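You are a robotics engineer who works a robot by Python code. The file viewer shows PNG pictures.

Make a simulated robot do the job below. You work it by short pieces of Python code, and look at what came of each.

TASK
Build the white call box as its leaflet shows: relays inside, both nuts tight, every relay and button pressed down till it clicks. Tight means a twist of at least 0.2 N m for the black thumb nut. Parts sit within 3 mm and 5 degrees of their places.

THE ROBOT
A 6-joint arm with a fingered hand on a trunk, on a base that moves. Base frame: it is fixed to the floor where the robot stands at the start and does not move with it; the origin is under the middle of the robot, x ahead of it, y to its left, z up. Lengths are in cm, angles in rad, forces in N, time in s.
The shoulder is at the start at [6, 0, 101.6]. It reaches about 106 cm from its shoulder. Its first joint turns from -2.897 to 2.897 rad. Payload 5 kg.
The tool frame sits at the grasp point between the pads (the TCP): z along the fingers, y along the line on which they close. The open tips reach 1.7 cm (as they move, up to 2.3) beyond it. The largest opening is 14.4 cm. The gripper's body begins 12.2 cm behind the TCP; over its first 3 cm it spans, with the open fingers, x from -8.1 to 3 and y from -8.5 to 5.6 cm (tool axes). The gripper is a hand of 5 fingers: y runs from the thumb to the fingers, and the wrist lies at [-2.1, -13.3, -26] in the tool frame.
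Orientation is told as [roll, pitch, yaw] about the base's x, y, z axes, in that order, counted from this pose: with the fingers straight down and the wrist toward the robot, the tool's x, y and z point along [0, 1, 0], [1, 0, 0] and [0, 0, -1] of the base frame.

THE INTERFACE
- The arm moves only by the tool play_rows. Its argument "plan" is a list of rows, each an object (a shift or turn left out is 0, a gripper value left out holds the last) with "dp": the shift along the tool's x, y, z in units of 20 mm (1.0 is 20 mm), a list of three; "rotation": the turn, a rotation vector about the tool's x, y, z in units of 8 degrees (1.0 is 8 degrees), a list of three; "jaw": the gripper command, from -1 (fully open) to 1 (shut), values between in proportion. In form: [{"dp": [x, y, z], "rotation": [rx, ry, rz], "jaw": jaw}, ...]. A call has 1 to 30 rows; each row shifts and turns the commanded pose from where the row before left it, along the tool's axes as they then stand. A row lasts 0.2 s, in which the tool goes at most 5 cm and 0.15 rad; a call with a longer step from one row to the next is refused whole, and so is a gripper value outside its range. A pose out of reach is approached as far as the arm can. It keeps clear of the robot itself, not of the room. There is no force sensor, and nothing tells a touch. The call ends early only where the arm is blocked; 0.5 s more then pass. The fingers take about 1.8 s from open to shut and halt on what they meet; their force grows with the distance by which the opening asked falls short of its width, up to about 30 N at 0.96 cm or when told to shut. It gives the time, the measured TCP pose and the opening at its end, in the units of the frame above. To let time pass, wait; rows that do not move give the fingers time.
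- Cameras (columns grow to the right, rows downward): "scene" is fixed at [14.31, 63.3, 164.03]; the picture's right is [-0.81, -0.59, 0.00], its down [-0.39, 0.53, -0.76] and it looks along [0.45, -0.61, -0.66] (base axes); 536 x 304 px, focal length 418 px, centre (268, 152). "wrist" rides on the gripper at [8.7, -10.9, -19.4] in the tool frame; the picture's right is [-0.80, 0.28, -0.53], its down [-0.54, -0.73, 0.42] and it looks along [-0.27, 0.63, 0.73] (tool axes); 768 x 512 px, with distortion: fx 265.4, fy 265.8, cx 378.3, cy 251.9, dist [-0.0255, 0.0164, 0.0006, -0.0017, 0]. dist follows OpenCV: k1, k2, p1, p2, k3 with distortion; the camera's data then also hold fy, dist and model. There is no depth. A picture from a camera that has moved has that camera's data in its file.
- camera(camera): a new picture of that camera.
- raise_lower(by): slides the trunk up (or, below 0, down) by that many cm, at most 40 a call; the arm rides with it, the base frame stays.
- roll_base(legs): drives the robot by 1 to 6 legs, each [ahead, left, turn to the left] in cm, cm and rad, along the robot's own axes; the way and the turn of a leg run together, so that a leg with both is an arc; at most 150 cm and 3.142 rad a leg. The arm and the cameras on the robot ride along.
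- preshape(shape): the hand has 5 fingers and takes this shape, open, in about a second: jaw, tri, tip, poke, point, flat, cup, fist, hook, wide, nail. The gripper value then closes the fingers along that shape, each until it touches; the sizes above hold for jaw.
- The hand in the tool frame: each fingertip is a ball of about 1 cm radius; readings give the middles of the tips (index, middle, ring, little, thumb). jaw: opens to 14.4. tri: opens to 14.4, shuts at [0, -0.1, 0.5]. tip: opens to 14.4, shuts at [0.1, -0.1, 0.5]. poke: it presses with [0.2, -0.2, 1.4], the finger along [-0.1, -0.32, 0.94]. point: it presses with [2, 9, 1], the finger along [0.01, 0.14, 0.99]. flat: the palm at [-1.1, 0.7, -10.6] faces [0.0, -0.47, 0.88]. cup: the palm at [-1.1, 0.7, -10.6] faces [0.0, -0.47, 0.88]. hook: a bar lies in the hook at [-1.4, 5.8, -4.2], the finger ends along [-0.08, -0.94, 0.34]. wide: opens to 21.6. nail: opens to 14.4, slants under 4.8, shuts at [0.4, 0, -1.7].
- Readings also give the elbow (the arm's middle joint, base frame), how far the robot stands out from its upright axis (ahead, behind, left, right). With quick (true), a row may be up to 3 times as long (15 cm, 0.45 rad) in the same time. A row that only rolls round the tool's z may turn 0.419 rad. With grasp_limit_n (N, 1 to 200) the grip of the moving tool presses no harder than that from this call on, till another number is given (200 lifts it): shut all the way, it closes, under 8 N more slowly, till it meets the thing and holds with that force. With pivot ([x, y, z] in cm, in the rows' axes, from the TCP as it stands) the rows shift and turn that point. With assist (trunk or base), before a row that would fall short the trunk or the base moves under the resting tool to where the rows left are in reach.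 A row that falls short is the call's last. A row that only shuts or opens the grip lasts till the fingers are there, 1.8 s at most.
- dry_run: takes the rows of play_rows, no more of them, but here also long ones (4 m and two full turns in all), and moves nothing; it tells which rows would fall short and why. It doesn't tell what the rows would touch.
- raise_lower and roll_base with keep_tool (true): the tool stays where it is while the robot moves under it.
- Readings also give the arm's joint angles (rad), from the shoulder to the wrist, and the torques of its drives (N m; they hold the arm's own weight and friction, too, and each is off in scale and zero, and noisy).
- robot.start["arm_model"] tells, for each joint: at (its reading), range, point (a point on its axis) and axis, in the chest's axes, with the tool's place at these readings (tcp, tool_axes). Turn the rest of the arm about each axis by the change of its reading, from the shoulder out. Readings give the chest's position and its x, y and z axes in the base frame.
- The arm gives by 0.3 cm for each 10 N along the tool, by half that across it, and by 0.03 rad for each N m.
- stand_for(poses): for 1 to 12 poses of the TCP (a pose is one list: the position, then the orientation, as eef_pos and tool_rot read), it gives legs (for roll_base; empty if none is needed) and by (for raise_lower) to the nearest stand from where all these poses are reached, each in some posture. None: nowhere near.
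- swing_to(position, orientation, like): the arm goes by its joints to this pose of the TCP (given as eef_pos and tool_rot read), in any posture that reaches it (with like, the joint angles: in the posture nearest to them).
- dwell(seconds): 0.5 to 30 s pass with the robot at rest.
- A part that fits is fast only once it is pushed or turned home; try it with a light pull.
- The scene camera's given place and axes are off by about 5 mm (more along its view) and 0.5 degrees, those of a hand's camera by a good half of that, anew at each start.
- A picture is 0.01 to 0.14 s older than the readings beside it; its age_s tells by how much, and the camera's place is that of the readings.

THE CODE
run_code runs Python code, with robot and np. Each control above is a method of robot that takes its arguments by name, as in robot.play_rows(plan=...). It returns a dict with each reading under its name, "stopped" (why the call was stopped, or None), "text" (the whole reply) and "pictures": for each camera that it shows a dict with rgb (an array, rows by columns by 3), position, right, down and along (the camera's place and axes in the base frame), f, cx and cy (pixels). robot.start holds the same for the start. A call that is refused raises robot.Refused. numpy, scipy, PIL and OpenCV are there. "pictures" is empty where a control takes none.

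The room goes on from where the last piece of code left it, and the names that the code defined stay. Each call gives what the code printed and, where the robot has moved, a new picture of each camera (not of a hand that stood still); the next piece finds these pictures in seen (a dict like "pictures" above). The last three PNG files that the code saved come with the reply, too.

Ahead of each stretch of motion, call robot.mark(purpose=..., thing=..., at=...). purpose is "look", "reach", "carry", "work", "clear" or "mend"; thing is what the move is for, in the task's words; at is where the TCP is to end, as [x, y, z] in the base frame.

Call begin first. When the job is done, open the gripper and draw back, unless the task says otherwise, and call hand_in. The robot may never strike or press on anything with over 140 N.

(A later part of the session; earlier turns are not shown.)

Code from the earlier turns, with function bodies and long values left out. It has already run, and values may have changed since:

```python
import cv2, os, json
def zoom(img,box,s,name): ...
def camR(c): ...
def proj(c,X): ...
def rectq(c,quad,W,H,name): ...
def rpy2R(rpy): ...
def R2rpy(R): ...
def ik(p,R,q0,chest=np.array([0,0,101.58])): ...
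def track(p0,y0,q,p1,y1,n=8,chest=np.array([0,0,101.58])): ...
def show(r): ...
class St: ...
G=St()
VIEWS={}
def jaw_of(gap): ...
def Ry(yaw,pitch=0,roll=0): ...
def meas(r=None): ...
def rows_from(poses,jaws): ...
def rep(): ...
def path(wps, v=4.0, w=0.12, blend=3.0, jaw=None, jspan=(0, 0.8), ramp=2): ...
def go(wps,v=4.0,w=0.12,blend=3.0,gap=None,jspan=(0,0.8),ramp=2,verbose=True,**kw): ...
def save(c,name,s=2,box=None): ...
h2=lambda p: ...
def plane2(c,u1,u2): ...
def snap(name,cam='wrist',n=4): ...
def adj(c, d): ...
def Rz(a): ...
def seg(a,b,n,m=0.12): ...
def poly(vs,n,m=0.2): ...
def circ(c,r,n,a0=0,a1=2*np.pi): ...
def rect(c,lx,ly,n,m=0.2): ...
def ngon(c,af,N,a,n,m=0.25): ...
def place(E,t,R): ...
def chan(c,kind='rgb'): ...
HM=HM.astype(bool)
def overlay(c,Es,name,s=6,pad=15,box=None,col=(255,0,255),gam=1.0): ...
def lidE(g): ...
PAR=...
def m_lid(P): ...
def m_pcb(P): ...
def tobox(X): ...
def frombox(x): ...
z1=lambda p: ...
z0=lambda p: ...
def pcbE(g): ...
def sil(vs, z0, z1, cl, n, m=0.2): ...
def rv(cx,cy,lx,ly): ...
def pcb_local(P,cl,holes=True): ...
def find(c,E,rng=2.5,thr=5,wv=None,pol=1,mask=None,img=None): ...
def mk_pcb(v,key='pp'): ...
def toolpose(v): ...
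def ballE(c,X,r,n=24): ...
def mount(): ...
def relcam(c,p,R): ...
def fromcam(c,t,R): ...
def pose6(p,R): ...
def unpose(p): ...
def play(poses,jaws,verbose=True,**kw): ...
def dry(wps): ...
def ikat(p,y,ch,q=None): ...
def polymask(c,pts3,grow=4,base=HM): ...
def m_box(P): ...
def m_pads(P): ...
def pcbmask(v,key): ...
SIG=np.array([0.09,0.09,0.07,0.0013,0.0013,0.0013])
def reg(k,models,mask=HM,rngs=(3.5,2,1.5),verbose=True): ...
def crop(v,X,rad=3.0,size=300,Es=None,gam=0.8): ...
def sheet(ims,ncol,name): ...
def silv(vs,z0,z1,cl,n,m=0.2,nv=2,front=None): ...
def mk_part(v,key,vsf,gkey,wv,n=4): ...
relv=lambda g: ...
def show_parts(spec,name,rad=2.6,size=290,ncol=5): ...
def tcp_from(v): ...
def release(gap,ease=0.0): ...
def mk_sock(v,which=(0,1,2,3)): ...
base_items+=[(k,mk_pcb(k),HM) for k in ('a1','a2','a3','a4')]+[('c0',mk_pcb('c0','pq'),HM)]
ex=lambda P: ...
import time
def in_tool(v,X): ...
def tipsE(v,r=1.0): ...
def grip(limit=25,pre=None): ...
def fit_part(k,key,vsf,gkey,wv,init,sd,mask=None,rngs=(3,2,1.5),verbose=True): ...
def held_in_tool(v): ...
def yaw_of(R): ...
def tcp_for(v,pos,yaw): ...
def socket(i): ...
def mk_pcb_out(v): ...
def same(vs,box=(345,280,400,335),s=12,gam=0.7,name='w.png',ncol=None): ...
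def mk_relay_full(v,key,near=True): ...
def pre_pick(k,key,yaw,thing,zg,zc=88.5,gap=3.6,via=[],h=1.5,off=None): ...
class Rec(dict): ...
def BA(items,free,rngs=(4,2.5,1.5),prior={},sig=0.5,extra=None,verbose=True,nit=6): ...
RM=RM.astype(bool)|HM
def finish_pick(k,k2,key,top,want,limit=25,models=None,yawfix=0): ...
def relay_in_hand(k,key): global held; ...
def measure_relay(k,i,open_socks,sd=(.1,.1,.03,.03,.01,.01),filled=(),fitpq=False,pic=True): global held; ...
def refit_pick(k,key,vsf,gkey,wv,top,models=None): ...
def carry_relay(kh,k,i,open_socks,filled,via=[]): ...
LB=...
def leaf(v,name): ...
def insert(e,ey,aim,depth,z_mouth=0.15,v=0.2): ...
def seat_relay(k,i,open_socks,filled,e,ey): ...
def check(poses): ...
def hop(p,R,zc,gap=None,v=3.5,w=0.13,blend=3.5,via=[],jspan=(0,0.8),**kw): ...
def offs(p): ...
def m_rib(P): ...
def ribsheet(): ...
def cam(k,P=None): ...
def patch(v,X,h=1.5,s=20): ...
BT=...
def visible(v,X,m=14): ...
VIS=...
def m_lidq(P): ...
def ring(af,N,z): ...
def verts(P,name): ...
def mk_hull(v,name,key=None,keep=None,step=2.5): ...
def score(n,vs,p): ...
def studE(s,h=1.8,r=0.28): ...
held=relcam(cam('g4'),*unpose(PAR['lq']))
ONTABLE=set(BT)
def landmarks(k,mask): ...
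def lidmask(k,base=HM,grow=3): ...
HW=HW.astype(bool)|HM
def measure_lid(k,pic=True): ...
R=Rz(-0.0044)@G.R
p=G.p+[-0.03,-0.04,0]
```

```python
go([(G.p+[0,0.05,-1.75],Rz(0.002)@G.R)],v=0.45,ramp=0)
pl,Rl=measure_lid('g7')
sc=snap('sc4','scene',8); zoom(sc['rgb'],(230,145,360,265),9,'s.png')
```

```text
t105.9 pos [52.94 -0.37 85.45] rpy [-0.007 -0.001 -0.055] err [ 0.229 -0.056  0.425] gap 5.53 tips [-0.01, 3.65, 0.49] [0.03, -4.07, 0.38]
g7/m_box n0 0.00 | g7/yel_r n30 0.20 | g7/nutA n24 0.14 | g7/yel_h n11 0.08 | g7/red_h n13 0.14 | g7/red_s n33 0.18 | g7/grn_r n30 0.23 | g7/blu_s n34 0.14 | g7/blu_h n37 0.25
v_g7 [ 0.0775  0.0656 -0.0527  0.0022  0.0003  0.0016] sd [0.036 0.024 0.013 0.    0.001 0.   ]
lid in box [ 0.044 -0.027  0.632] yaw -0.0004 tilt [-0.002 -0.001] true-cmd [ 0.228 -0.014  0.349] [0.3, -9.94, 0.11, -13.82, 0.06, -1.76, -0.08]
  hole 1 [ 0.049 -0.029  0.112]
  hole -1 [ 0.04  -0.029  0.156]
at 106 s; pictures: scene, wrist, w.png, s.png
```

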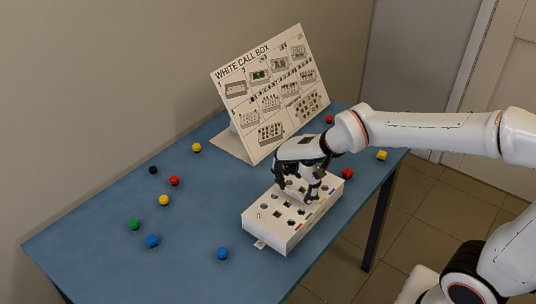

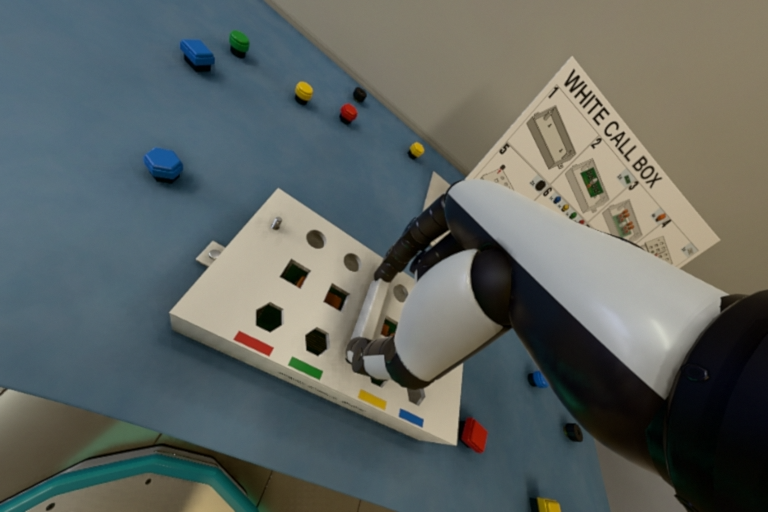

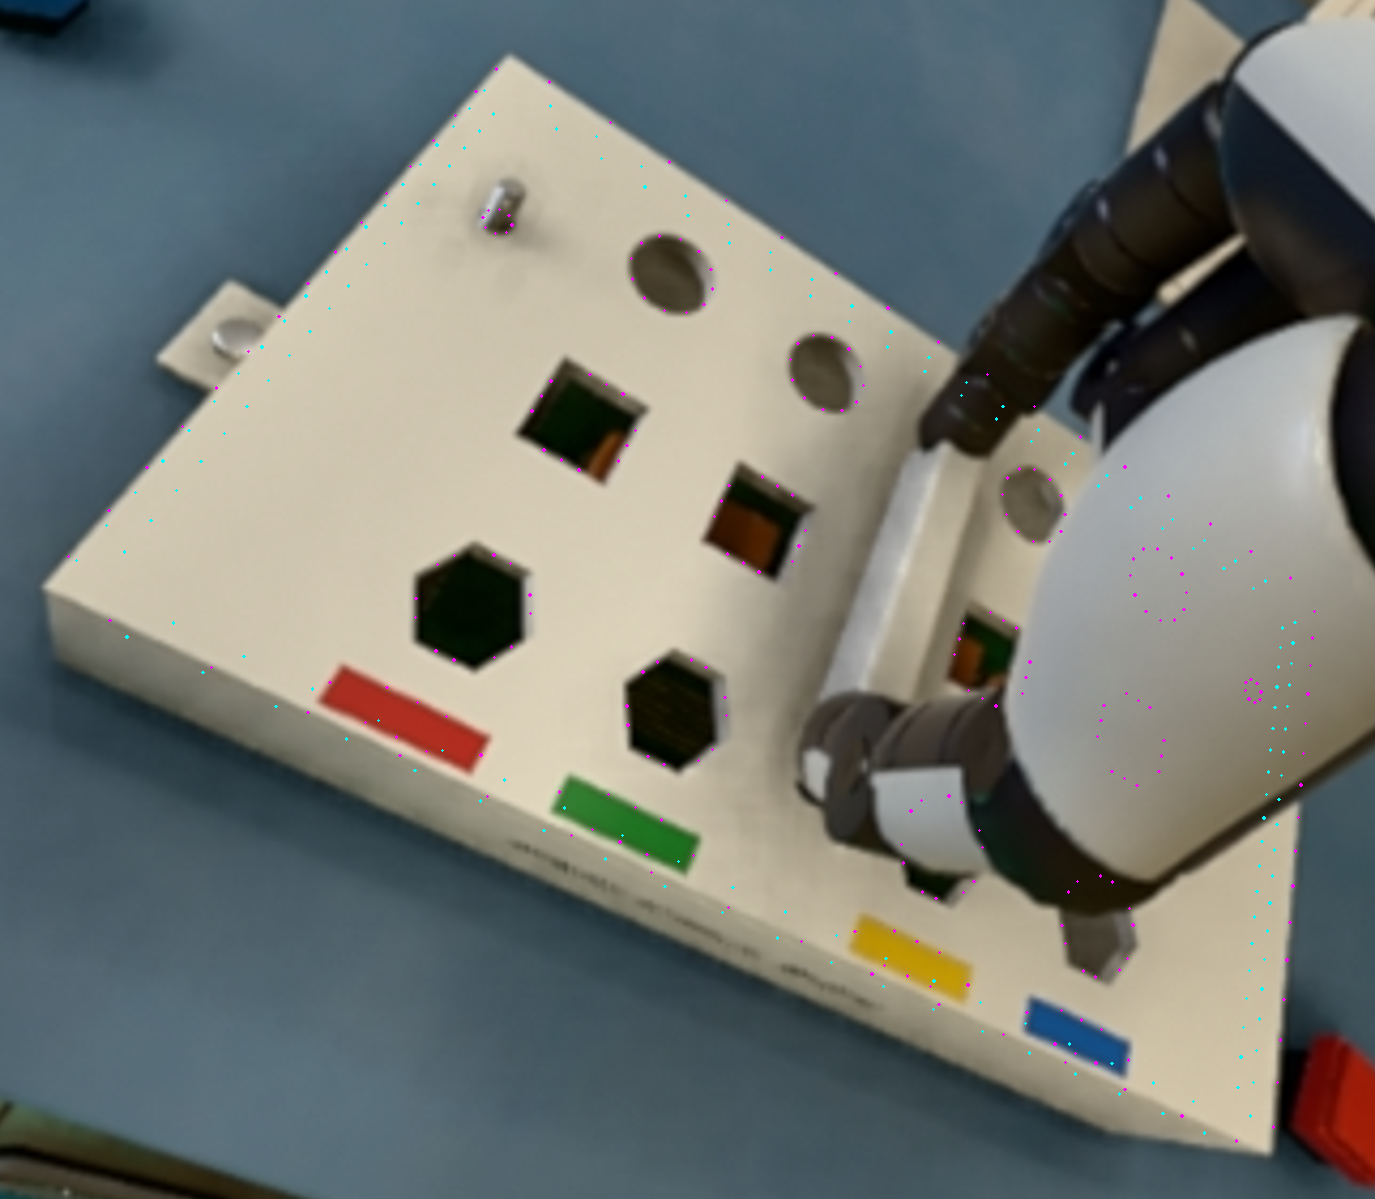

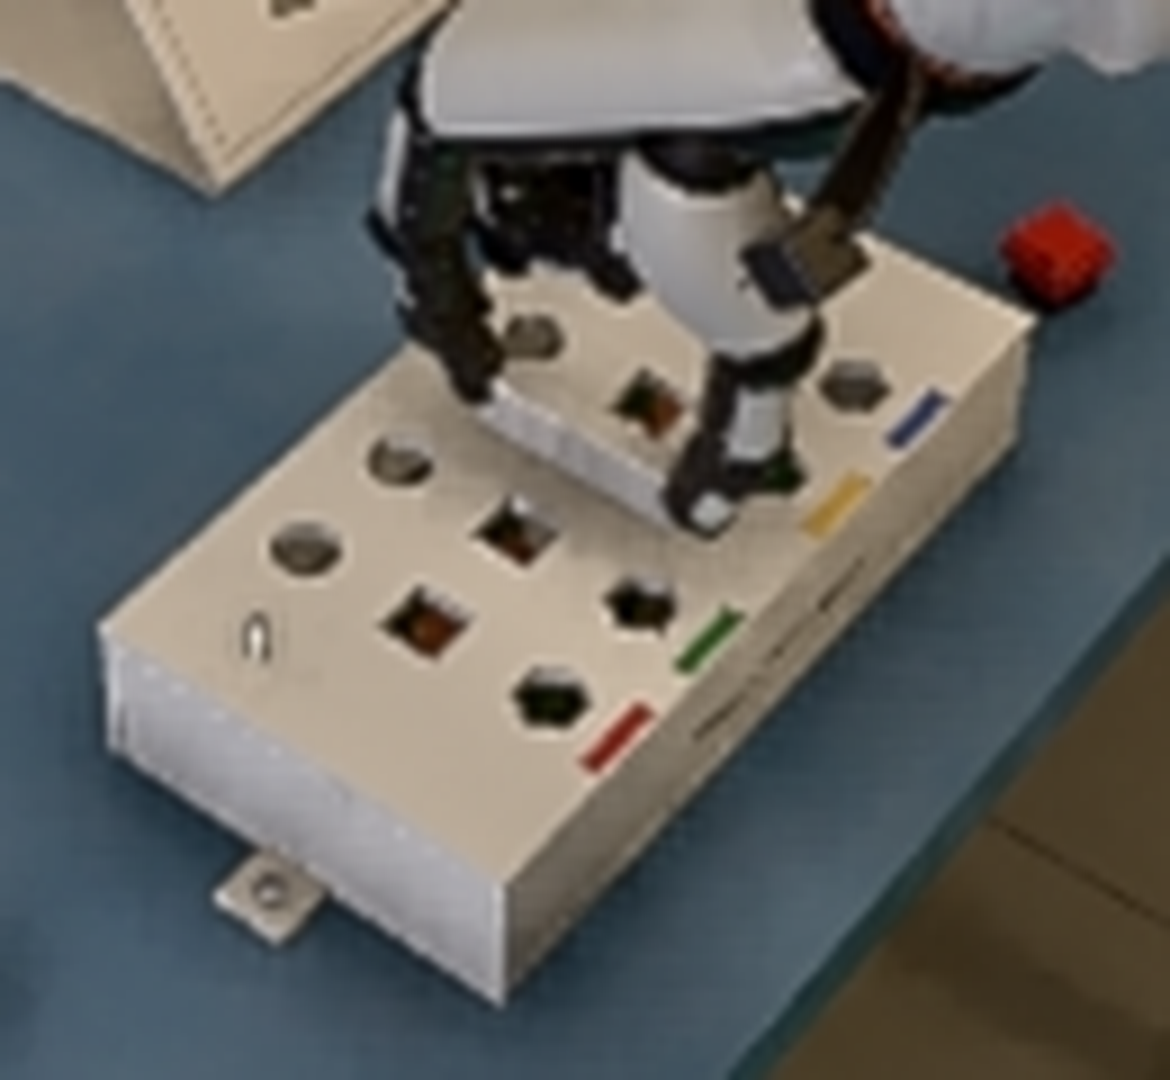

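```python
PAR['lq']=np.r_[frombox((0.02,-0.02,0.61)),PAR['bp'][3]]
CH=np.array([2.1,2.15,90.56]); qn=np.array(G.r['joint angles'])
for s in (-1,1):
    X=frombox((3,s*11.2,3.2)); print('stud',X)
    for sg in (1,-1):
        q,e=ik(X,Ry(0),qn,CH); out=[]
        for y in np.arange(0,3.2,0.1)*sg:
            q,e=ik(X,Ry(y),q,CH)
            if e>0.05: break
            out.append((y,q.copy()))
        print('  ',' ; '.join(f'{y:.1f}:{q[1]:.2f},{q[4]:.2f},{q[5]:.2f},{q[6]:.2f}' for y,q in out[::3]+out[-1:]))
robot.mark(purpose='clear',thing='lid',at=[52.9,-0.4,89])
release(8.4,0.3)
G.off=np.array([0.12,0.05,0.0]); ZT=77.65
pre_pick('h0','nutB',0.5,'black thumb nut',79.8,zc=89.3,gap=4.0)
k='h0'; PAR['v_'+k]=np.zeros(6); BA([(k,m_lidq,HM)]+[i for i in landmarks(k,HM)],['v_'+k],(3.5,2,1.3))
m=mk_hull(k,'nutB'); print('nut top in tool',in_tool(k,PAR['nutB'][:3]+[0,0,1.58]),'true-cmd',tcp_from(k)[0]-G.p)
sheet([crop(k,PAR['nutB'][:3]+[0,0,1],3.5,700,[m(PAR)[0]],gam=0.6)],1,'w.png')
```

```text
stud [ 55.351 -11.7    85.625]
   0.0:-0.14,0.32,0.67,-0.96 ; 0.3:-0.06,0.45,0.89,-1.47 ; 0.6:0.04,0.42,1.14,-1.84 ; 0.9:0.15,0.31,1.39,-2.15 ; 1.2:0.25,0.17,1.62,-2.44 ; 1.5:0.35,-0.01,1.85,-2.72 ; 1.7:0.41,-0.15,2.00,-2.92
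   -0.0:-0.14,0.32,0.67,-0.96 ; -0.3:-0.18,-0.09,0.55,-0.22 ; -0.6:-0.18,-0.60,0.64,0.52 ; -0.9:-0.14,-0.90,0.86,0.97 ; -1.2:-0.06,-1.04,1.12,1.23 ; -1.5:0.04,-1.10,1.38,1.39 ; -1.8:0.15,-1.13,1.63,1.51 ; -2.1:0.26,-1.14,1.86,1.61 ; -2.4:0.35,-1.15,2.07,1.70 ; -2.7:0.44,-1.15,2.27,1.78 ; -3.0:0.50,-1.13,2.44,1.90 ; -3.1:0.52,-1.11,2.48,1.94
stud [56.428 10.674 85.625]
   0.0:-0.20,-0.37,0.57,0.20 ; 0.3:-0.17,0.14,0.58,-0.59 ; 0.6:-0.11,0.41,0.77,-1.22 ; 0.9:-0.02,0.45,1.01,-1.66 ; 1.2:0.09,0.38,1.26,-1.99 ; 1.5:0.19,0.25,1.50,-2.29 ; 1.8:0.30,0.09,1.73,-2.57 ; 2.1:0.39,-0.10,1.96,-2.86 ; 2.2:0.42,-0.17,2.03,-2.96
   -0.0:-0.20,-0.37,0.57,0.20 ; -0.3:-0.17,-0.78,0.75,0.79 ; -0.6:-0.10,-0.99,1.00,1.12 ; -0.9:-0.01,-1.08,1.26,1.32 ; -1.2:0.10,-1.12,1.51,1.46 ; -1.5:0.20,-1.14,1.75,1.57 ; -1.8:0.31,-1.15,1.97,1.66 ; -2.1:0.40,-1.15,2.18,1.75 ; -2.4:0.47,-1.14,2.36,1.84 ; -2.7:0.52,-1.09,2.50,1.98 ; -3.0:0.55,-0.98,2.54,2.18 ; -3.1:0.55,-0.92,2.54,2.27
t112.5 pos [ 53.45 -44.05  81.22] rpy [0.002 0.003 0.503] err [ 0.08 -0.41 -0.08] gap 4.0 tips [0.05, 3.03, 0.57] [-0.06, -3.13, 0.42]
h0/m_lidq n21 0.14 | h0/nutB n25 0.21 | h0/grn_s n28 0.31 | h0/red_s n52 0.16 | h0/grn_h n23 0.35 | h0/yel_s n62 0.22 | h0/blu_r n30 0.24
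v_h0 [-0.0532  0.046   0.0152  0.0027  0.0023  0.0004] sd [0.023 0.017 0.016 0.001 0.001 0.001]
nut top in tool [0.556 0.153 1.714] true-cmd [ 0.236 -0.481 -0.139]
at 113 s; pictures: scene, wrist, w.png
```

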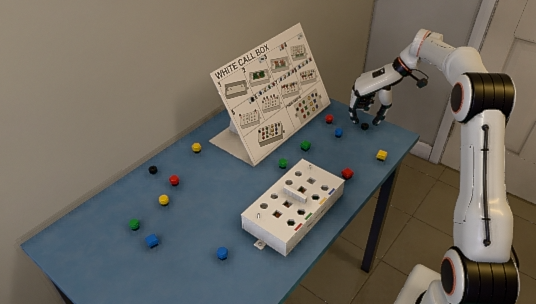

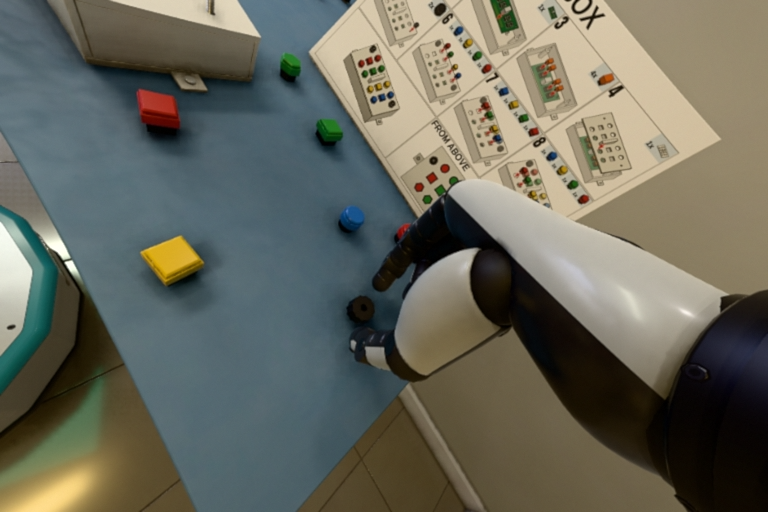

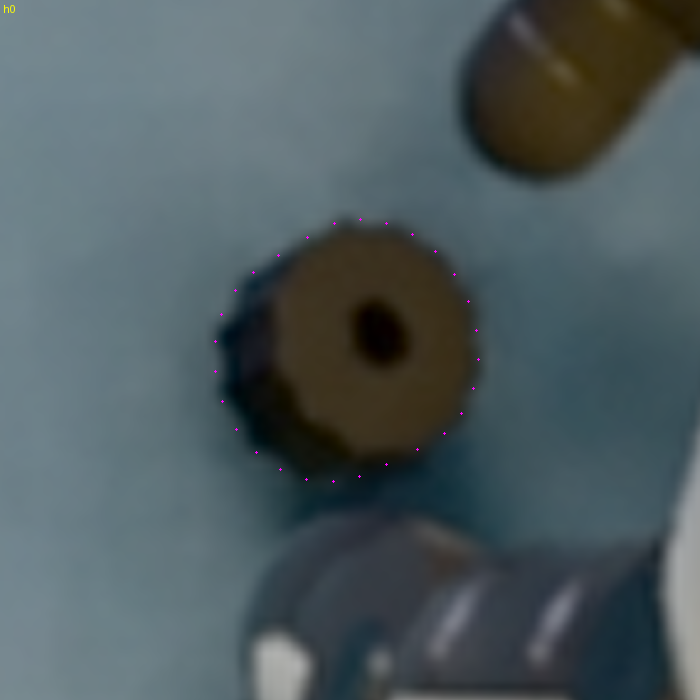

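```python
PAR['nh']=np.array([0.36,1.58])
def mk_nuthole(key):
    def nuthole(P):
        p,R=unpose(P[key]); return place(circ((0,0,P['g_n'][2]),P['nh'][0],16),p,R),1,(1.2,0.8,0)
    return nuthole
k='h0'
BA([(k,mk_nuthole('nutB'),None)],['nutB','nh'],(2,1.3),prior={'nutB':(PAR['nutB'].copy(),np.array([.2,.2,1e-3,1e-3])),'nh':(PAR['nh'].copy(),np.array([.1,1e-3]))})
def regw(k,mask=HM,verbose=False,lid=True,skip=()):
    PAR['v_'+k]=np.zeros(6)
    its=([(k,m_lidq,mask)] if lid else [])+[i for i in landmarks(k,mask) if i[1].__name__ not in skip]
    BA(its,['v_'+k],(4,2,1.3),prior={'v_'+k:(np.zeros(6),SIG*1.3)},verbose=verbose)
def finish_pick(k,k2,key,top,want,limit=25,yaw=None):
    d=in_tool(k,PAR[key][:3]+[0,0,top])-np.array(want); p,R=tcp_from(k)
    Rn=G.R if yaw is None else Rz(yaw-R2rpy(R)[2])@G.R
    ps,js=path([(G.p+R@d,Rn)],v=0.7,ramp=0)
    play(ps+[ps[-1]],js+[1.0],grasp_limit_n=limit); ONTABLE.discard(key); snap(k2); regw(k2,RM); print('tcp',tcp_from(k2)[0],'torq',G.r['joint torques'],VIEWS[k]['rd']['joint torques'])
finish_pick('h0','h1','nutB',1.58,(0.04,0.0,0.33))
k='h1'; PAR['h']=PAR['nutB'].copy()
BA([(k,mk_nuthole('h'),None)],['h'],(3,2,1.3),prior={'h':(PAR['h'].copy(),np.array([.3,.3,1e-3,1e-3]))}); print(PAR['h']-PAR['nutB'],'in tool',in_tool(k,PAR['h'][:3]+[0,0,1.58]))
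sheet([crop(k,PAR['h'][:3]+[0,0,1],3,700,[mk_nuthole('h')(PAR)[0],mk_hull(k,'nutB','h')(PAR)[0]],gam=0.5),crop(k,PAR['h'][:3]+[0,0,1],3,700,gam=0.5)],2,'w.png')
```

```text
h0/nuthole n16 0.08
nutB [ 53.4866 -43.5648  77.8683  -0.    ] sd [0.019 0.017 0.001 0.001]
nh [0.3354 1.58  ] sd [0.013 0.001]
t115.2 pos [ 53.46 -43.41  79.81] rpy [0.004 0.003 0.503] err [ 0.19  -0.29  -0.108] gap 1.76 tips [0.05, 1.75, 0.63] [-0.01, -2.26, 0.4]
tcp [ 53.456 -43.404  79.927] torq [0.53, -32.34, -0.06, -15.63, 2.04, 1.04, 0.01] [0.85, -32.65, -0.31, -15.78, 2.2, 0.78, 0.02]
h1/nuthole n16 0.09
h [ 53.4996 -43.638   77.8683  -0.    ] sd [0.019 0.017 0.001 0.001]
[ 0.013 -0.073  0.    -0.   ] in tool [-0.226 -0.076  0.478]
at 115 s; pictures: scene, wrist, w.png
```

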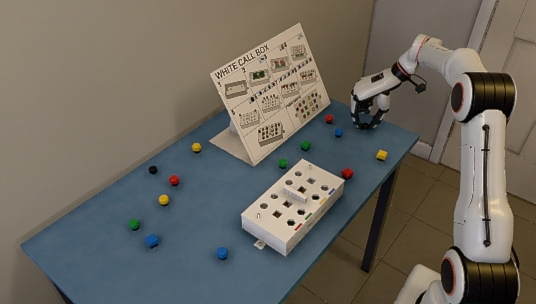

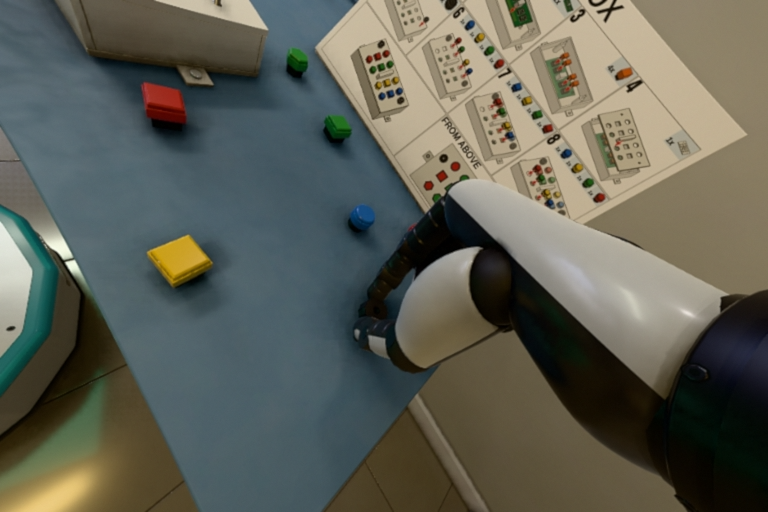

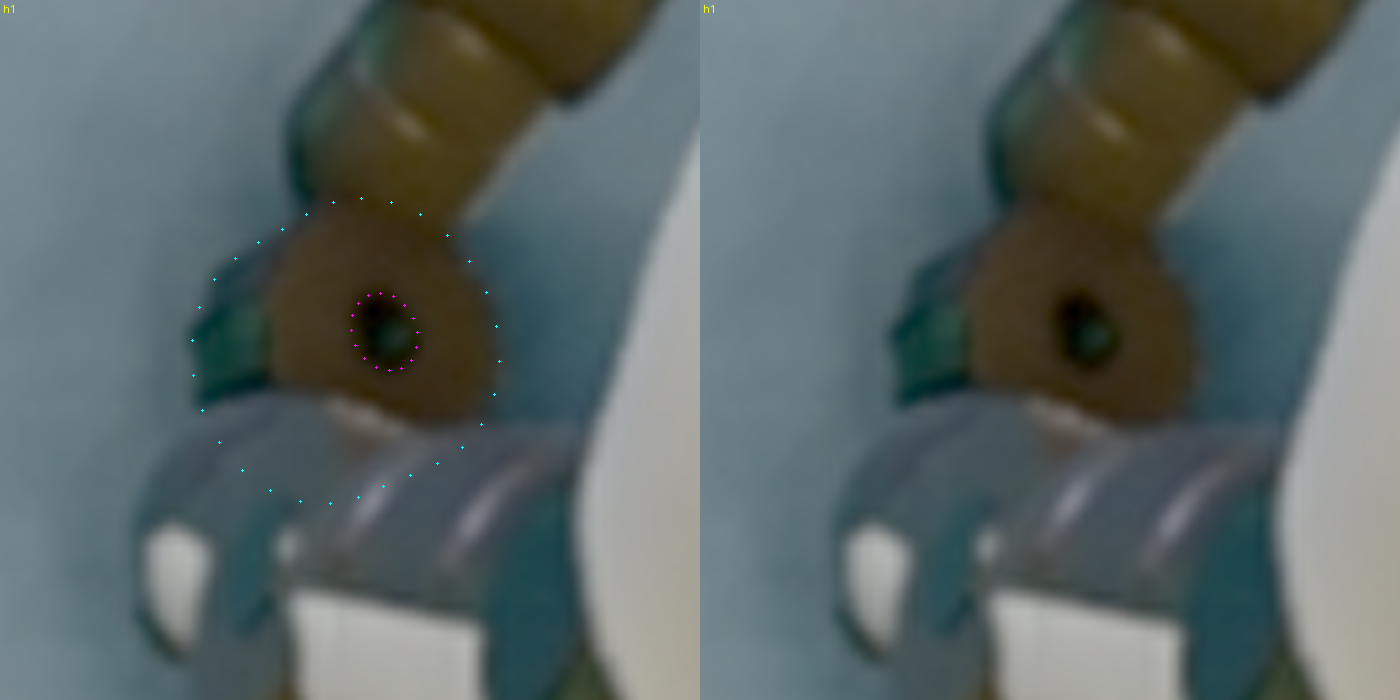

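```python
held=relcam(cam('h1'),*unpose(PAR['h']))
def place_for(v,pos,yaw_hand):
    t,Ro=held_in_tool(v); R=Ry(yaw_hand); return np.array(pos)-R@t-G.off,R
def stud(s): return frombox((3,s*11.2,1.95))
NK=lambda uv:(uv[:,1]>301)&(uv[:,1]<316)|((uv[:,0]<368)&(uv[:,1]<316))
def measure_nut(k,s,name,sd=(.1,.1,.02,1e-3,.03,.03),pic=True,fitlid=False):
    snap(k); regw(k,RM); PAR['h']=pose6(*fromcam(cam(k),*held)); h0=PAR['h'].copy()
    BA([(k,mk_nuthole('h'),None),(k,mk_hull(k,name,'h',NK),None)],['h'],(2.5,1.5,1.2),prior={'h':(h0,np.array(sd))},sig=0.3,verbose=False)
    p,R=unpose(PAR['h']); bot=p+R@[0,0,-0.22]; top=p+R@[0,0,1.58]; S=stud(s)
    print('moved in hand',PAR['h']-h0,'tilt(world)',R[:2,2]); print('bottom-stud',bot-S,'top-stud',top-S,'true-cmd',tcp_from(k)[0]-G.p,'torq',G.r['joint torques'])
    if pic: sheet([crop(k,p+[0,0,0.5],4,650,[mk_nuthole('h')(PAR)[0],mk_hull(k,name,'h',NK)(PAR)[0],m_lidq(PAR)[0],circ(S,0.3,8)],gam=0.6),crop(k,p+[0,0,0.5],4,650,gam=0.6)],2,'w.png')
    return bot-S,top-S
G.off=np.array([0.15,0.0,0.0])
p,R=place_for('h1',stud(-1)+[0,0,0.22+0.55],1.5)
robot.mark(purpose='carry',thing='black thumb nut',at=(p-[0,0,0.7]).tolist())
hop(p,R,89.5)
eb,et=measure_nut('h2',-1,'nutB')
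overlay(cam('h2'),[m_lidq(PAR)[0]],'w2.png',s=7);
```

```text
t118.5 pos [ 55.16 -11.84  87.09] rpy [0.001 0.001 1.5  ] err [ 0.182 -0.234 -0.114] gap 1.67 tips [0.14, 1.72, 0.56] [0.04, -2.19, 0.38]
moved in hand [-0.04   0.022 -0.002 -0.    -0.001  0.027] tilt(world) [0.015 0.026]
bottom-stud [ 0.18  -0.148  0.391] top-stud [ 0.208 -0.102  2.19 ] true-cmd [ 0.38  -0.163 -0.154] torq [0.62, -25.47, -0.06, -14.29, 1.96, 1.44, 0.0]
at 118 s; pictures: scene, wrist, w.png, w2.png
```

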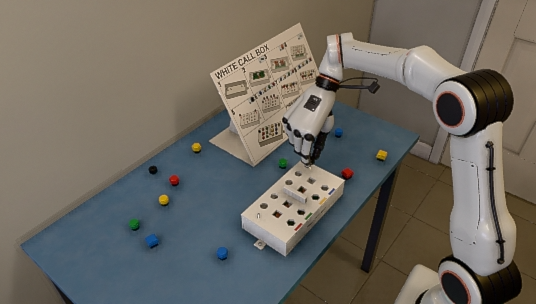

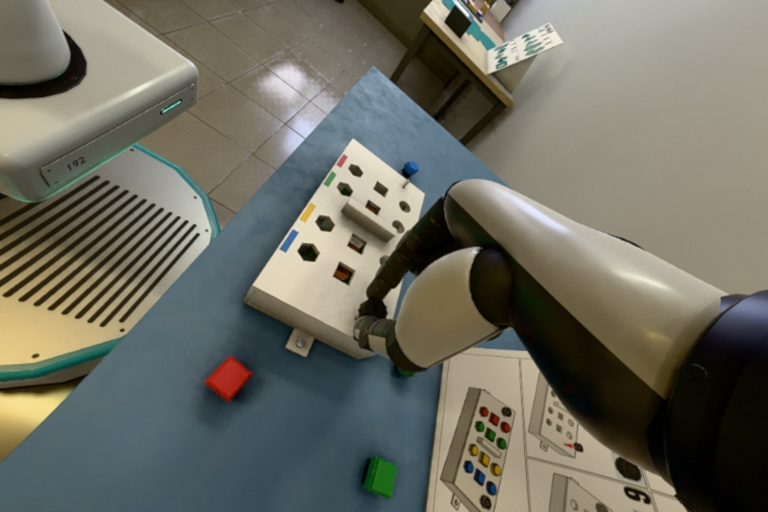

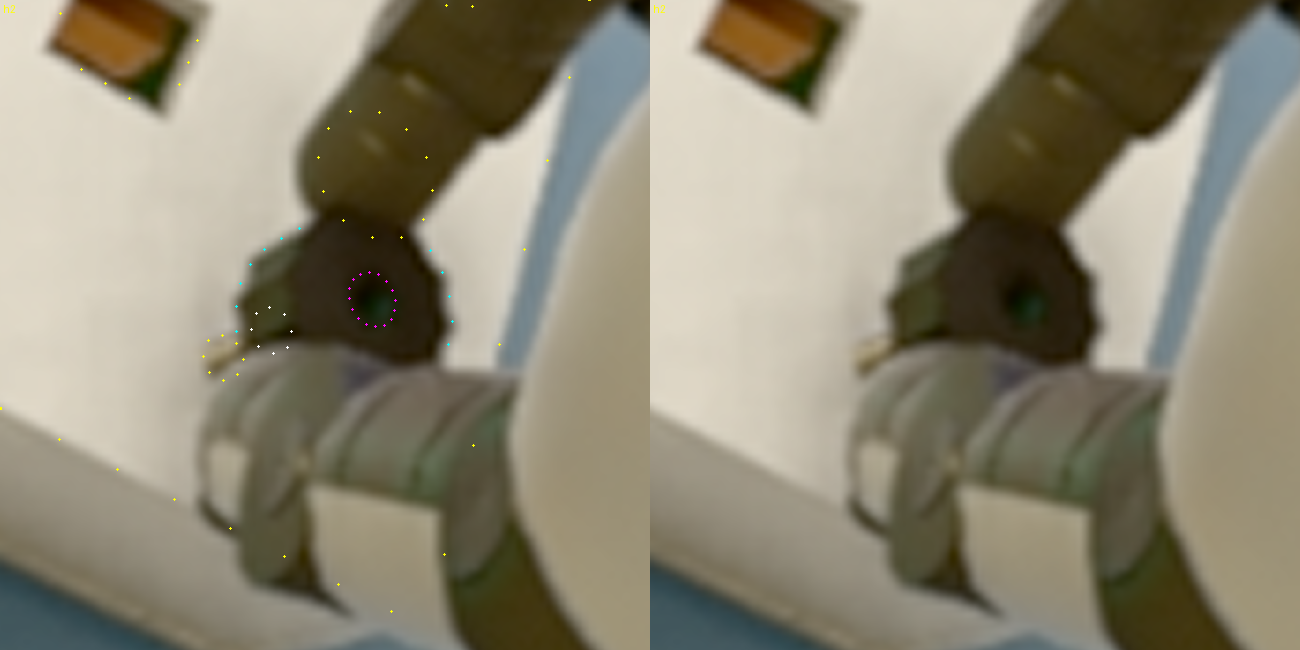

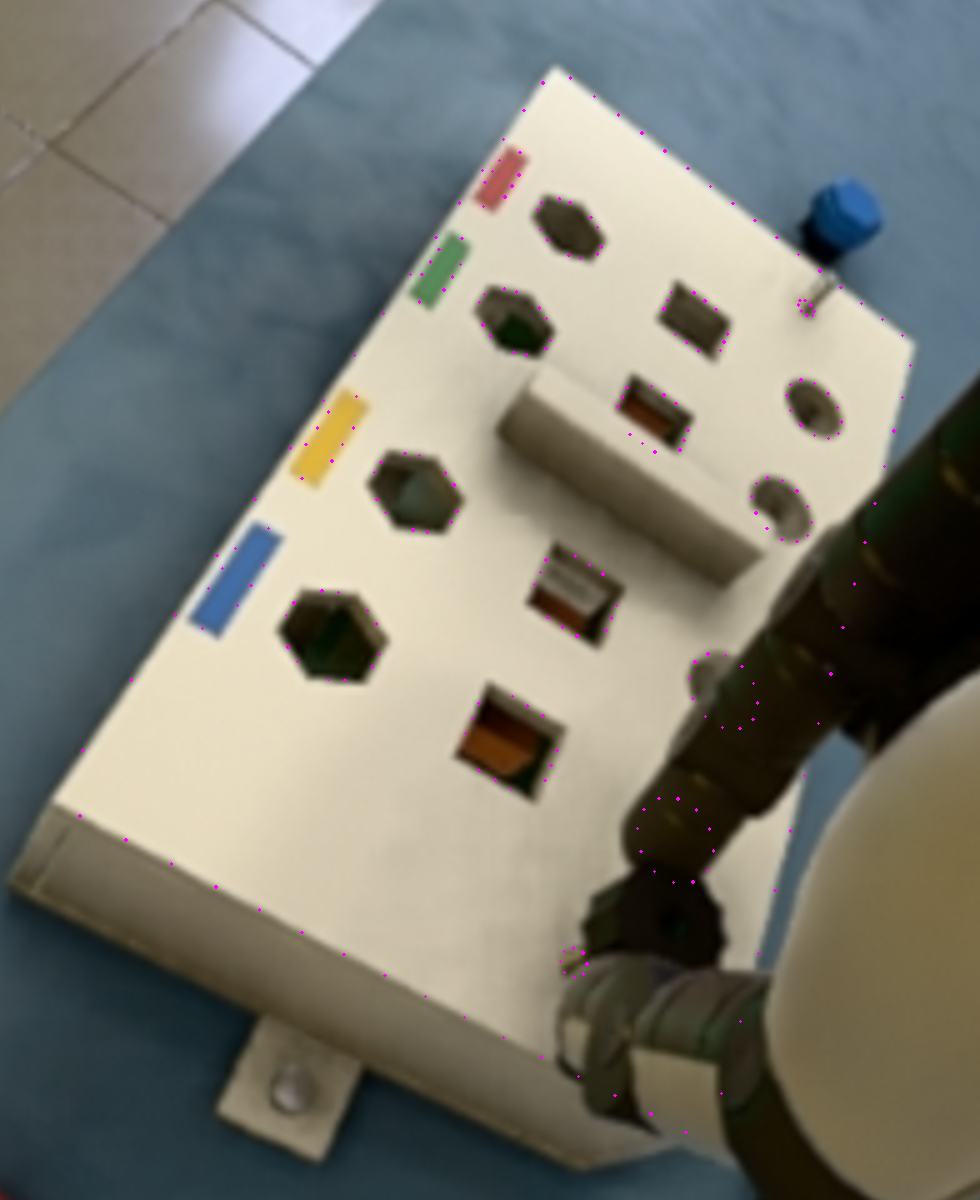

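```python
def bigBA(extra_views=()):
    its=list(base_items)+[(k,m,RM) for k in ('c1','c3','c7','d0','e0','f0','e2','f2','g0','g1') for m in (m_lid,m_box)]
    its+=[(v,mk_hull(v,n),HM) for n in BT for v in VIS[n][:5]]
    late=['g7','h0','h1','h2']+list(extra_views)
    for k in late:
        its.append((k,m_lidq,RM if k!='g7' else HW)); its+=LM[k]
    vv=sorted({'v_'+i[0] for i in its})
    pr={n:(PAR[n].copy(),np.array([1,1,1,0.3 if n[4:5] in('s','h') else 1e-3])) for n in BT}
    ex2=lambda P:np.r_[(P['lp'][2]-P['pp'][2]-0.25)/0.05,(P['bp'][2]-P['lp'][2]-4.18)/0.05,[(P[n][2]-P['lp'][2]+0.38)/0.003 for n in BT],(P['lq'][2]-P['bp'][2]-0.6)/0.02,(P['lq'][:2]-P['bp'][:2])/0.05]
    BA(its,['lp','bp','pp','pq','lq','MC']+list(BT)+vv,(1.5,),prior=pr,extra=ex2,verbose=False,nit=4)
    print({k:PAR[k] for k in ('MC','bp','lq','lp')})
LM={}
for k in ('g7','h0','h1','h2'):
    LM[k]=landmarks(k,RM if k!='g7' else polymask(cam(k),np.array([(x,y,0) for x,y in rv(0,0,14,26.4)])+PAR['lq'][:3],6))
LM['h2']=[i for i in LM['h2'] if i[1].__name__ in('red_s','grn_s')]
t0=time.time(); bigBA(); print(time.time()-t0)
for v in ('a1','a3','b3','c0','c3','d0','e0','f0','g7','h0','h1','h2'):
    c=cam(v); print(v,'view shift',camR(c).T@PAR['v_'+v][:3],'tcp-eef',tcp_from(v)[0]-VIEWS[v]['rd'].get('eef_pos',np.nan))
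eb,et=measure_nut('h2',-1,'nutB',pic=False); print('nut in tool',in_tool('h2',PAR['h'][:3]+[0,0,1.58]))
```

```text
{'MC': array([-0.25 ,  0.164, -0.263, -0.002,  0.003,  0.003]), 'bp': array([52.835, -0.413, 82.425, -0.048]), 'lq': array([52.883, -0.431, 83.048, -0.047]), 'lp': array([71.149,  9.742, 78.249, -0.048])}
6.090591192245483
a1 view shift [ 0.049  0.071 -0.132] tcp-eef [nan nan nan]
a3 view shift [ 0.039  0.025 -0.095] tcp-eef [-0.08   0.127 -0.176]
b3 view shift [-0.011  0.077  0.029] tcp-eef [0.039 0.114 0.067]
c0 view shift [0.024 0.002 0.06 ] tcp-eef [-0.113  0.138 -0.119]
c3 view shift [-0.159 -0.019 -0.019] tcp-eef [ 0.045  0.035 -0.009]
d0 view shift [-0.028 -0.043 -0.007] tcp-eef [0.13  0.095 0.038]
e0 view shift [0.039 0.013 0.072] tcp-eef [ 0.038  0.206 -0.076]
f0 view shift [ 0.016  0.023 -0.043] tcp-eef [ 0.04  -0.01  -0.014]
g7 view shift [-0.068 -0.067  0.042] tcp-eef [-0.007  0.05  -0.086]
h0 view shift [-0.007  0.022 -0.026] tcp-eef [ 0.165 -0.046 -0.043]
h1 view shift [-0.027 -0.01   0.04 ] tcp-eef [0.003 0.039 0.091]
h2 view shift [ 0.056 -0.042 -0.013] tcp-eef [ 0.125  0.066 -0.035]
moved in hand [-0.042  0.017 -0.002 -0.    -0.003  0.03 ] tilt(world) [0.016 0.029]
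bottom-stud [ 0.194 -0.16   0.402] top-stud [ 0.223 -0.108  2.201] true-cmd [ 0.304 -0.169 -0.146] torq [0.62, -25.47, -0.06, -14.29, 1.96, 1.44, 0.0]
nut in tool [-0.225 -0.106  0.481]
at 118 s; pictures: none, as the robot has not moved
```

```python
p=G.p+[-0.205,0.14,0]
play([(p+[0,0,-0.15],G.R),(p+[0,0,-0.3],G.R),(p+[0,0,-0.5],G.R),(p+[0,0,-0.7],G.R),(p+[0,0,-0.85],G.R)],[None]*5)
eb,et=measure_nut('h3',-1,'nutB')
```

```text
t120.0 pos [ 54.86 -11.58  86.24] rpy [ 0.001 -0.001  1.5  ] err [ 0.087 -0.114 -0.114] gap 1.56 tips [0.15, 1.75, 0.54] [0.04, -2.19, 0.38]
moved in hand [-0.073 -0.032 -0.003 -0.     0.021  0.003] tilt(world) [ 0.019 -0.009]
bottom-stud [ 0.028  0.043 -0.403] top-stud [0.062 0.028 1.397] true-cmd [ 0.369 -0.069 -0.1  ] torq [0.25, -25.53, -0.56, -14.56, 1.95, 1.63, 0.03]
at 120 s; pictures: scene, wrist, w.png
```

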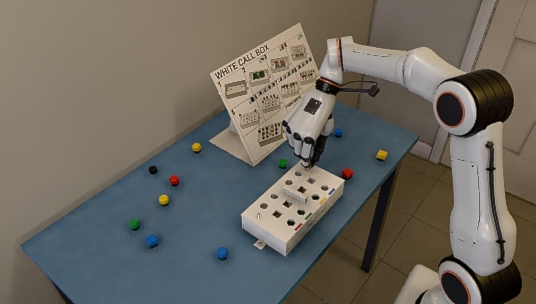

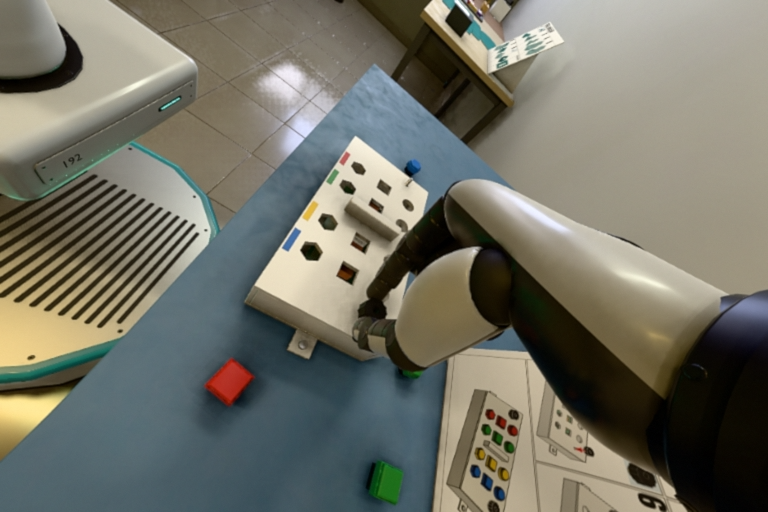

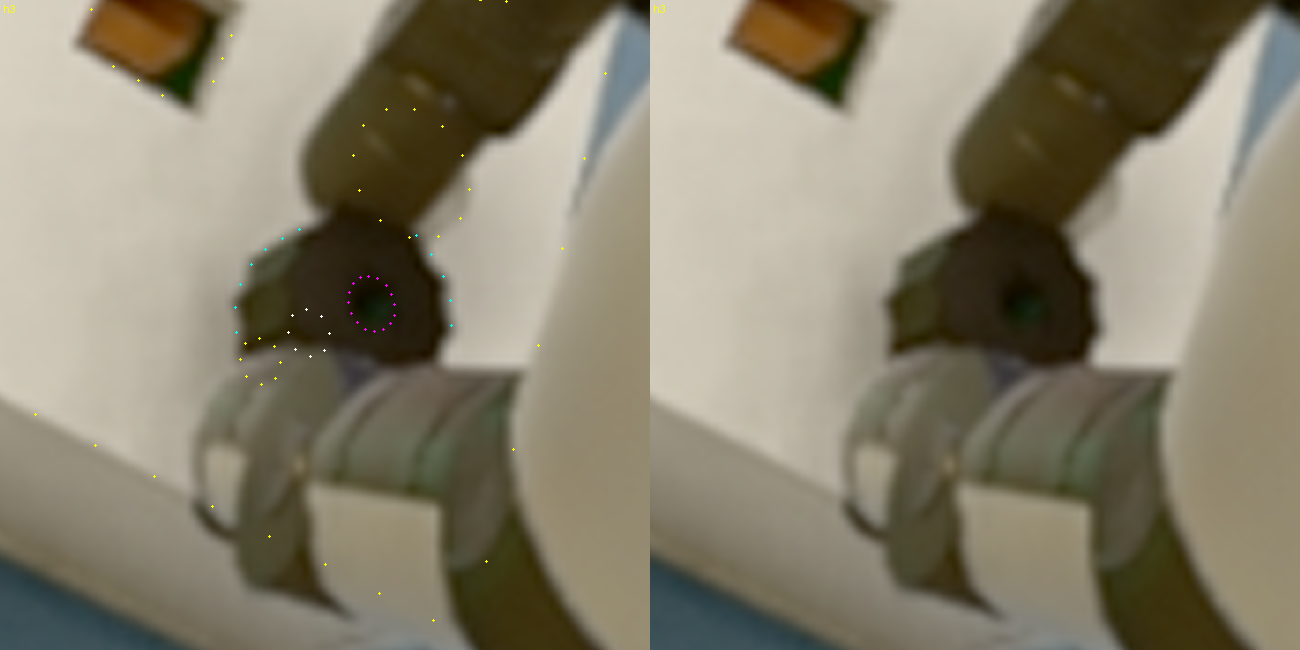

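```python
go([(G.p+[-0.02,-0.02,-0.55],G.R)],v=0.2,ramp=0)
eb,et=measure_nut('h4',-1,'nutB')
```

```text
t121.0 pos [ 54.9  -11.73  85.75] rpy [-0.001  0.001  1.5  ] err [ 0.147 -0.244 -0.054] gap 1.55 tips [0.15, 1.75, 0.54] [0.05, -2.31, 0.37]
moved in hand [-0.016 -0.08  -0.004 -0.     0.     0.017] tilt(world) [0.008 0.016]
bottom-stud [ 0.008 -0.011 -0.957] top-stud [0.023 0.017 0.843] true-cmd [ 0.309 -0.047 -0.104] torq [-0.11, -24.95, -0.08, -14.4, 1.8, 2.26, 0.09]
at 121 s; pictures: scene, wrist, w.png
```

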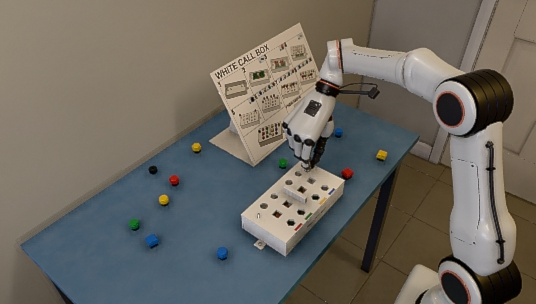

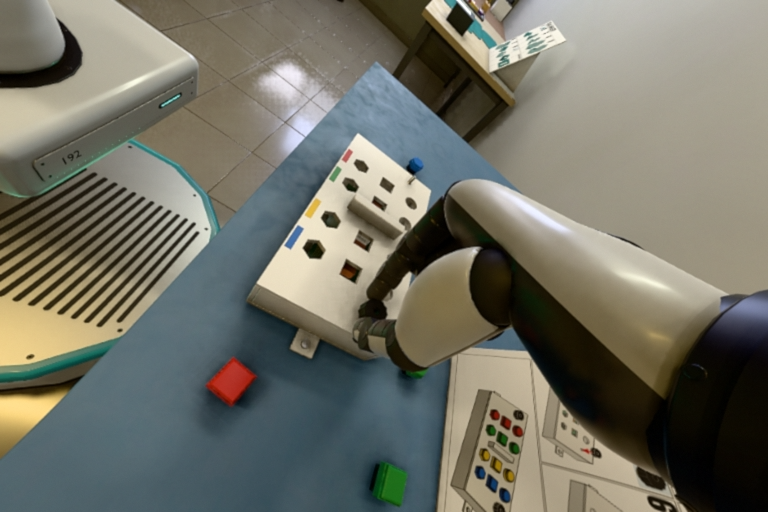

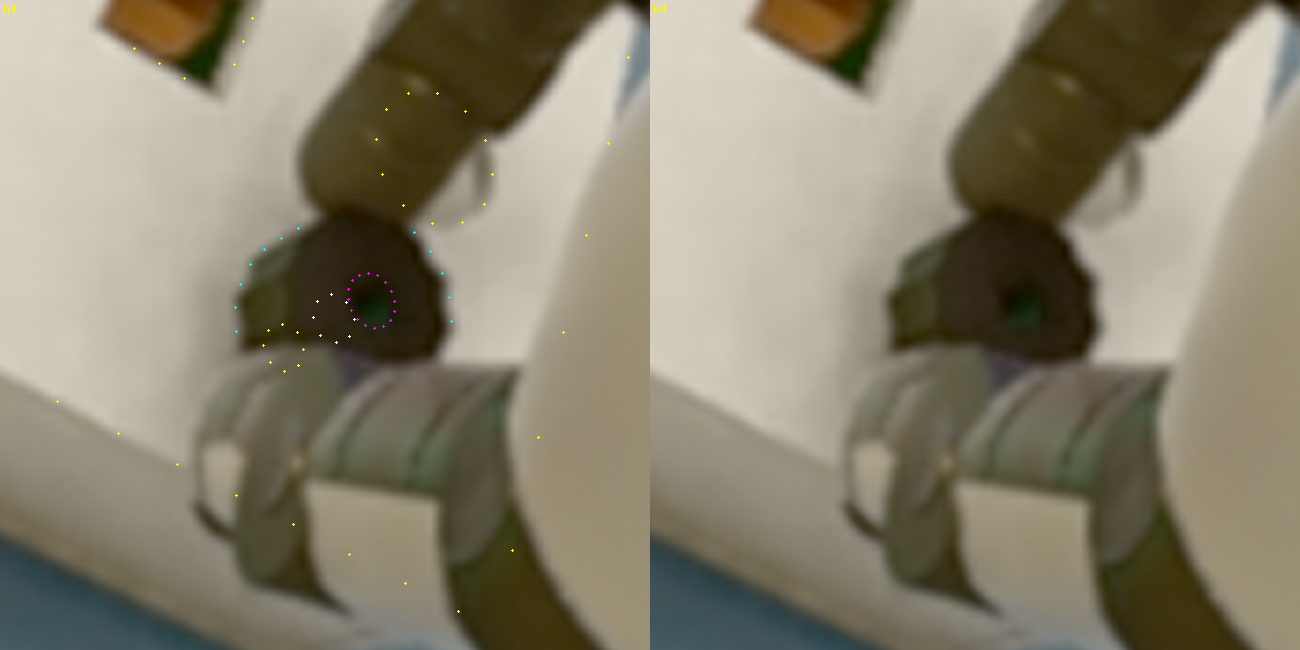

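```python
go([(G.p+[0,0,-0.3],G.R)],v=0.2,ramp=0)
eb,et=measure_nut('h5',-1,'nutB',pic=False)
```

```text
t121.8 pos [ 54.82 -11.63  85.65] rpy [-0.001 -0.001  1.5  ] err [ 0.067 -0.144  0.146] gap 1.71 tips [0.1, 1.52, 0.68] [0.07, -2.19, 0.37]
moved in hand [ 0.084 -0.008 -0.    -0.     0.014  0.034] tilt(world) [0.028 0.021]
bottom-stud [ 0.031  0.047 -1.065] top-stud [0.082 0.086 0.733] true-cmd [ 0.236 -0.062  0.083] torq [-0.51, -24.09, 0.26, -13.85, 1.54, 1.69, 0.05]
at 122 s; pictures: scene, wrist
```

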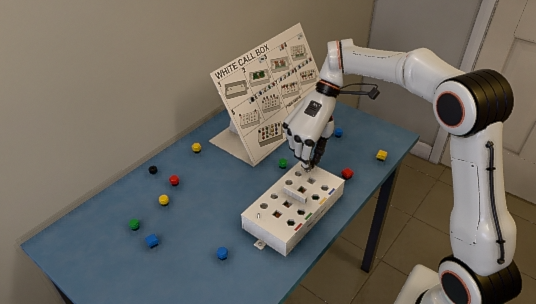

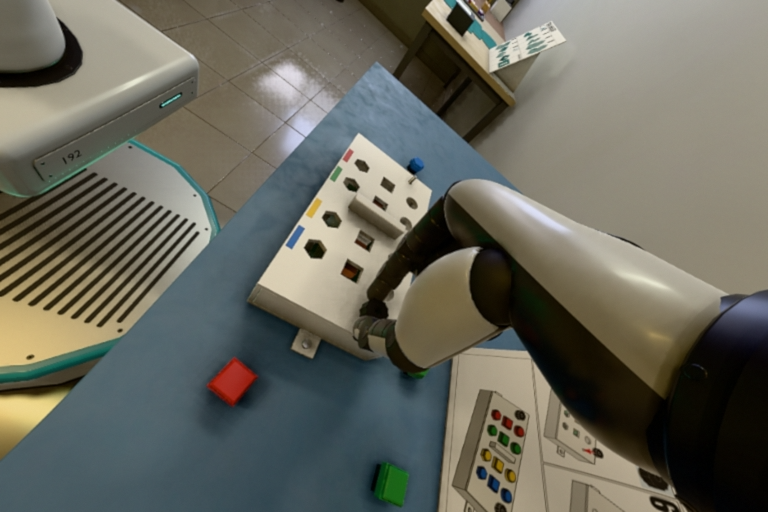

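```python
def roll(dyaw,piv,step=0.26,dz=0,verbose=True,**kw):
    # turn about the upright through piv (tool x,y); dyaw<0 is clockwise from above
    n=1
    while True:
        sp=np.array([min(1,(k+1)/2,(n-k)/2) for k in range(n)])
        if sp.sum()*step>=abs(dyaw): break
        n+=1
    a=sp/sp.sum()*dyaw; rows=[{'rotation':[0,0,float(-x/np.radians(8))]} for x in a]
    if dz: rows=[{'dp':[0,0,-dz/2]}]+rows
    piv=np.array([piv[0],piv[1],0.]); 
    t=robot.dry_run(plan=rows)['text']
    if 'every row is in reach' not in t: print(t); raise RuntimeError('dry')
    r=robot.play_rows(plan=rows,pivot=piv.tolist(),**kw); G.r=r
    C=G.p+G.R@(piv+[0,0,-dz]); G.R=G.R@Rz(-dyaw); G.p=C-G.R@piv
    if r['stopped'] or any('out of reach' in k for k in r): print(r['text']); raise RuntimeError('stopped')
    if verbose: rep()
piv=in_tool('h5',stud(-1)); print('axis in tool',piv)
robot.mark(purpose='work',thing='black thumb nut',at=G.p.tolist())
roll(-1.9,piv[:2],dz=-0.1)
eb,et=measure_nut('h6',-1,'nutB',pic=False); print('axis in tool',in_tool('h6',stud(-1)))
same(['h4','h5','h6'],box=(345,275,400,340),s=9,gam=0.55)
```

```text
axis in tool [-0.324 -0.173  1.212]
t124.5 pos [ 55.5  -11.52  85.55] rpy [ 0.     0.    -0.397] err [ 0.15  -0.069  0.146] gap 1.68 tips [0.12, 1.71, 0.58] [0.12, -2.03, 0.41]
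moved in hand [ 0.061 -0.167  0.005  0.    -0.002  0.006] tilt(world) [ 0.004 -0.006]
bottom-stud [ 0.078 -0.058 -1.061] top-stud [ 0.086 -0.068  0.739] true-cmd [0.175 0.016 0.185] torq [-0.21, -13.7, -0.02, -15.03, -0.3, -1.1, -0.06]
axis in tool [-0.375 -0.091  1.212]
at 124 s; pictures: scene, wrist, w.png
```

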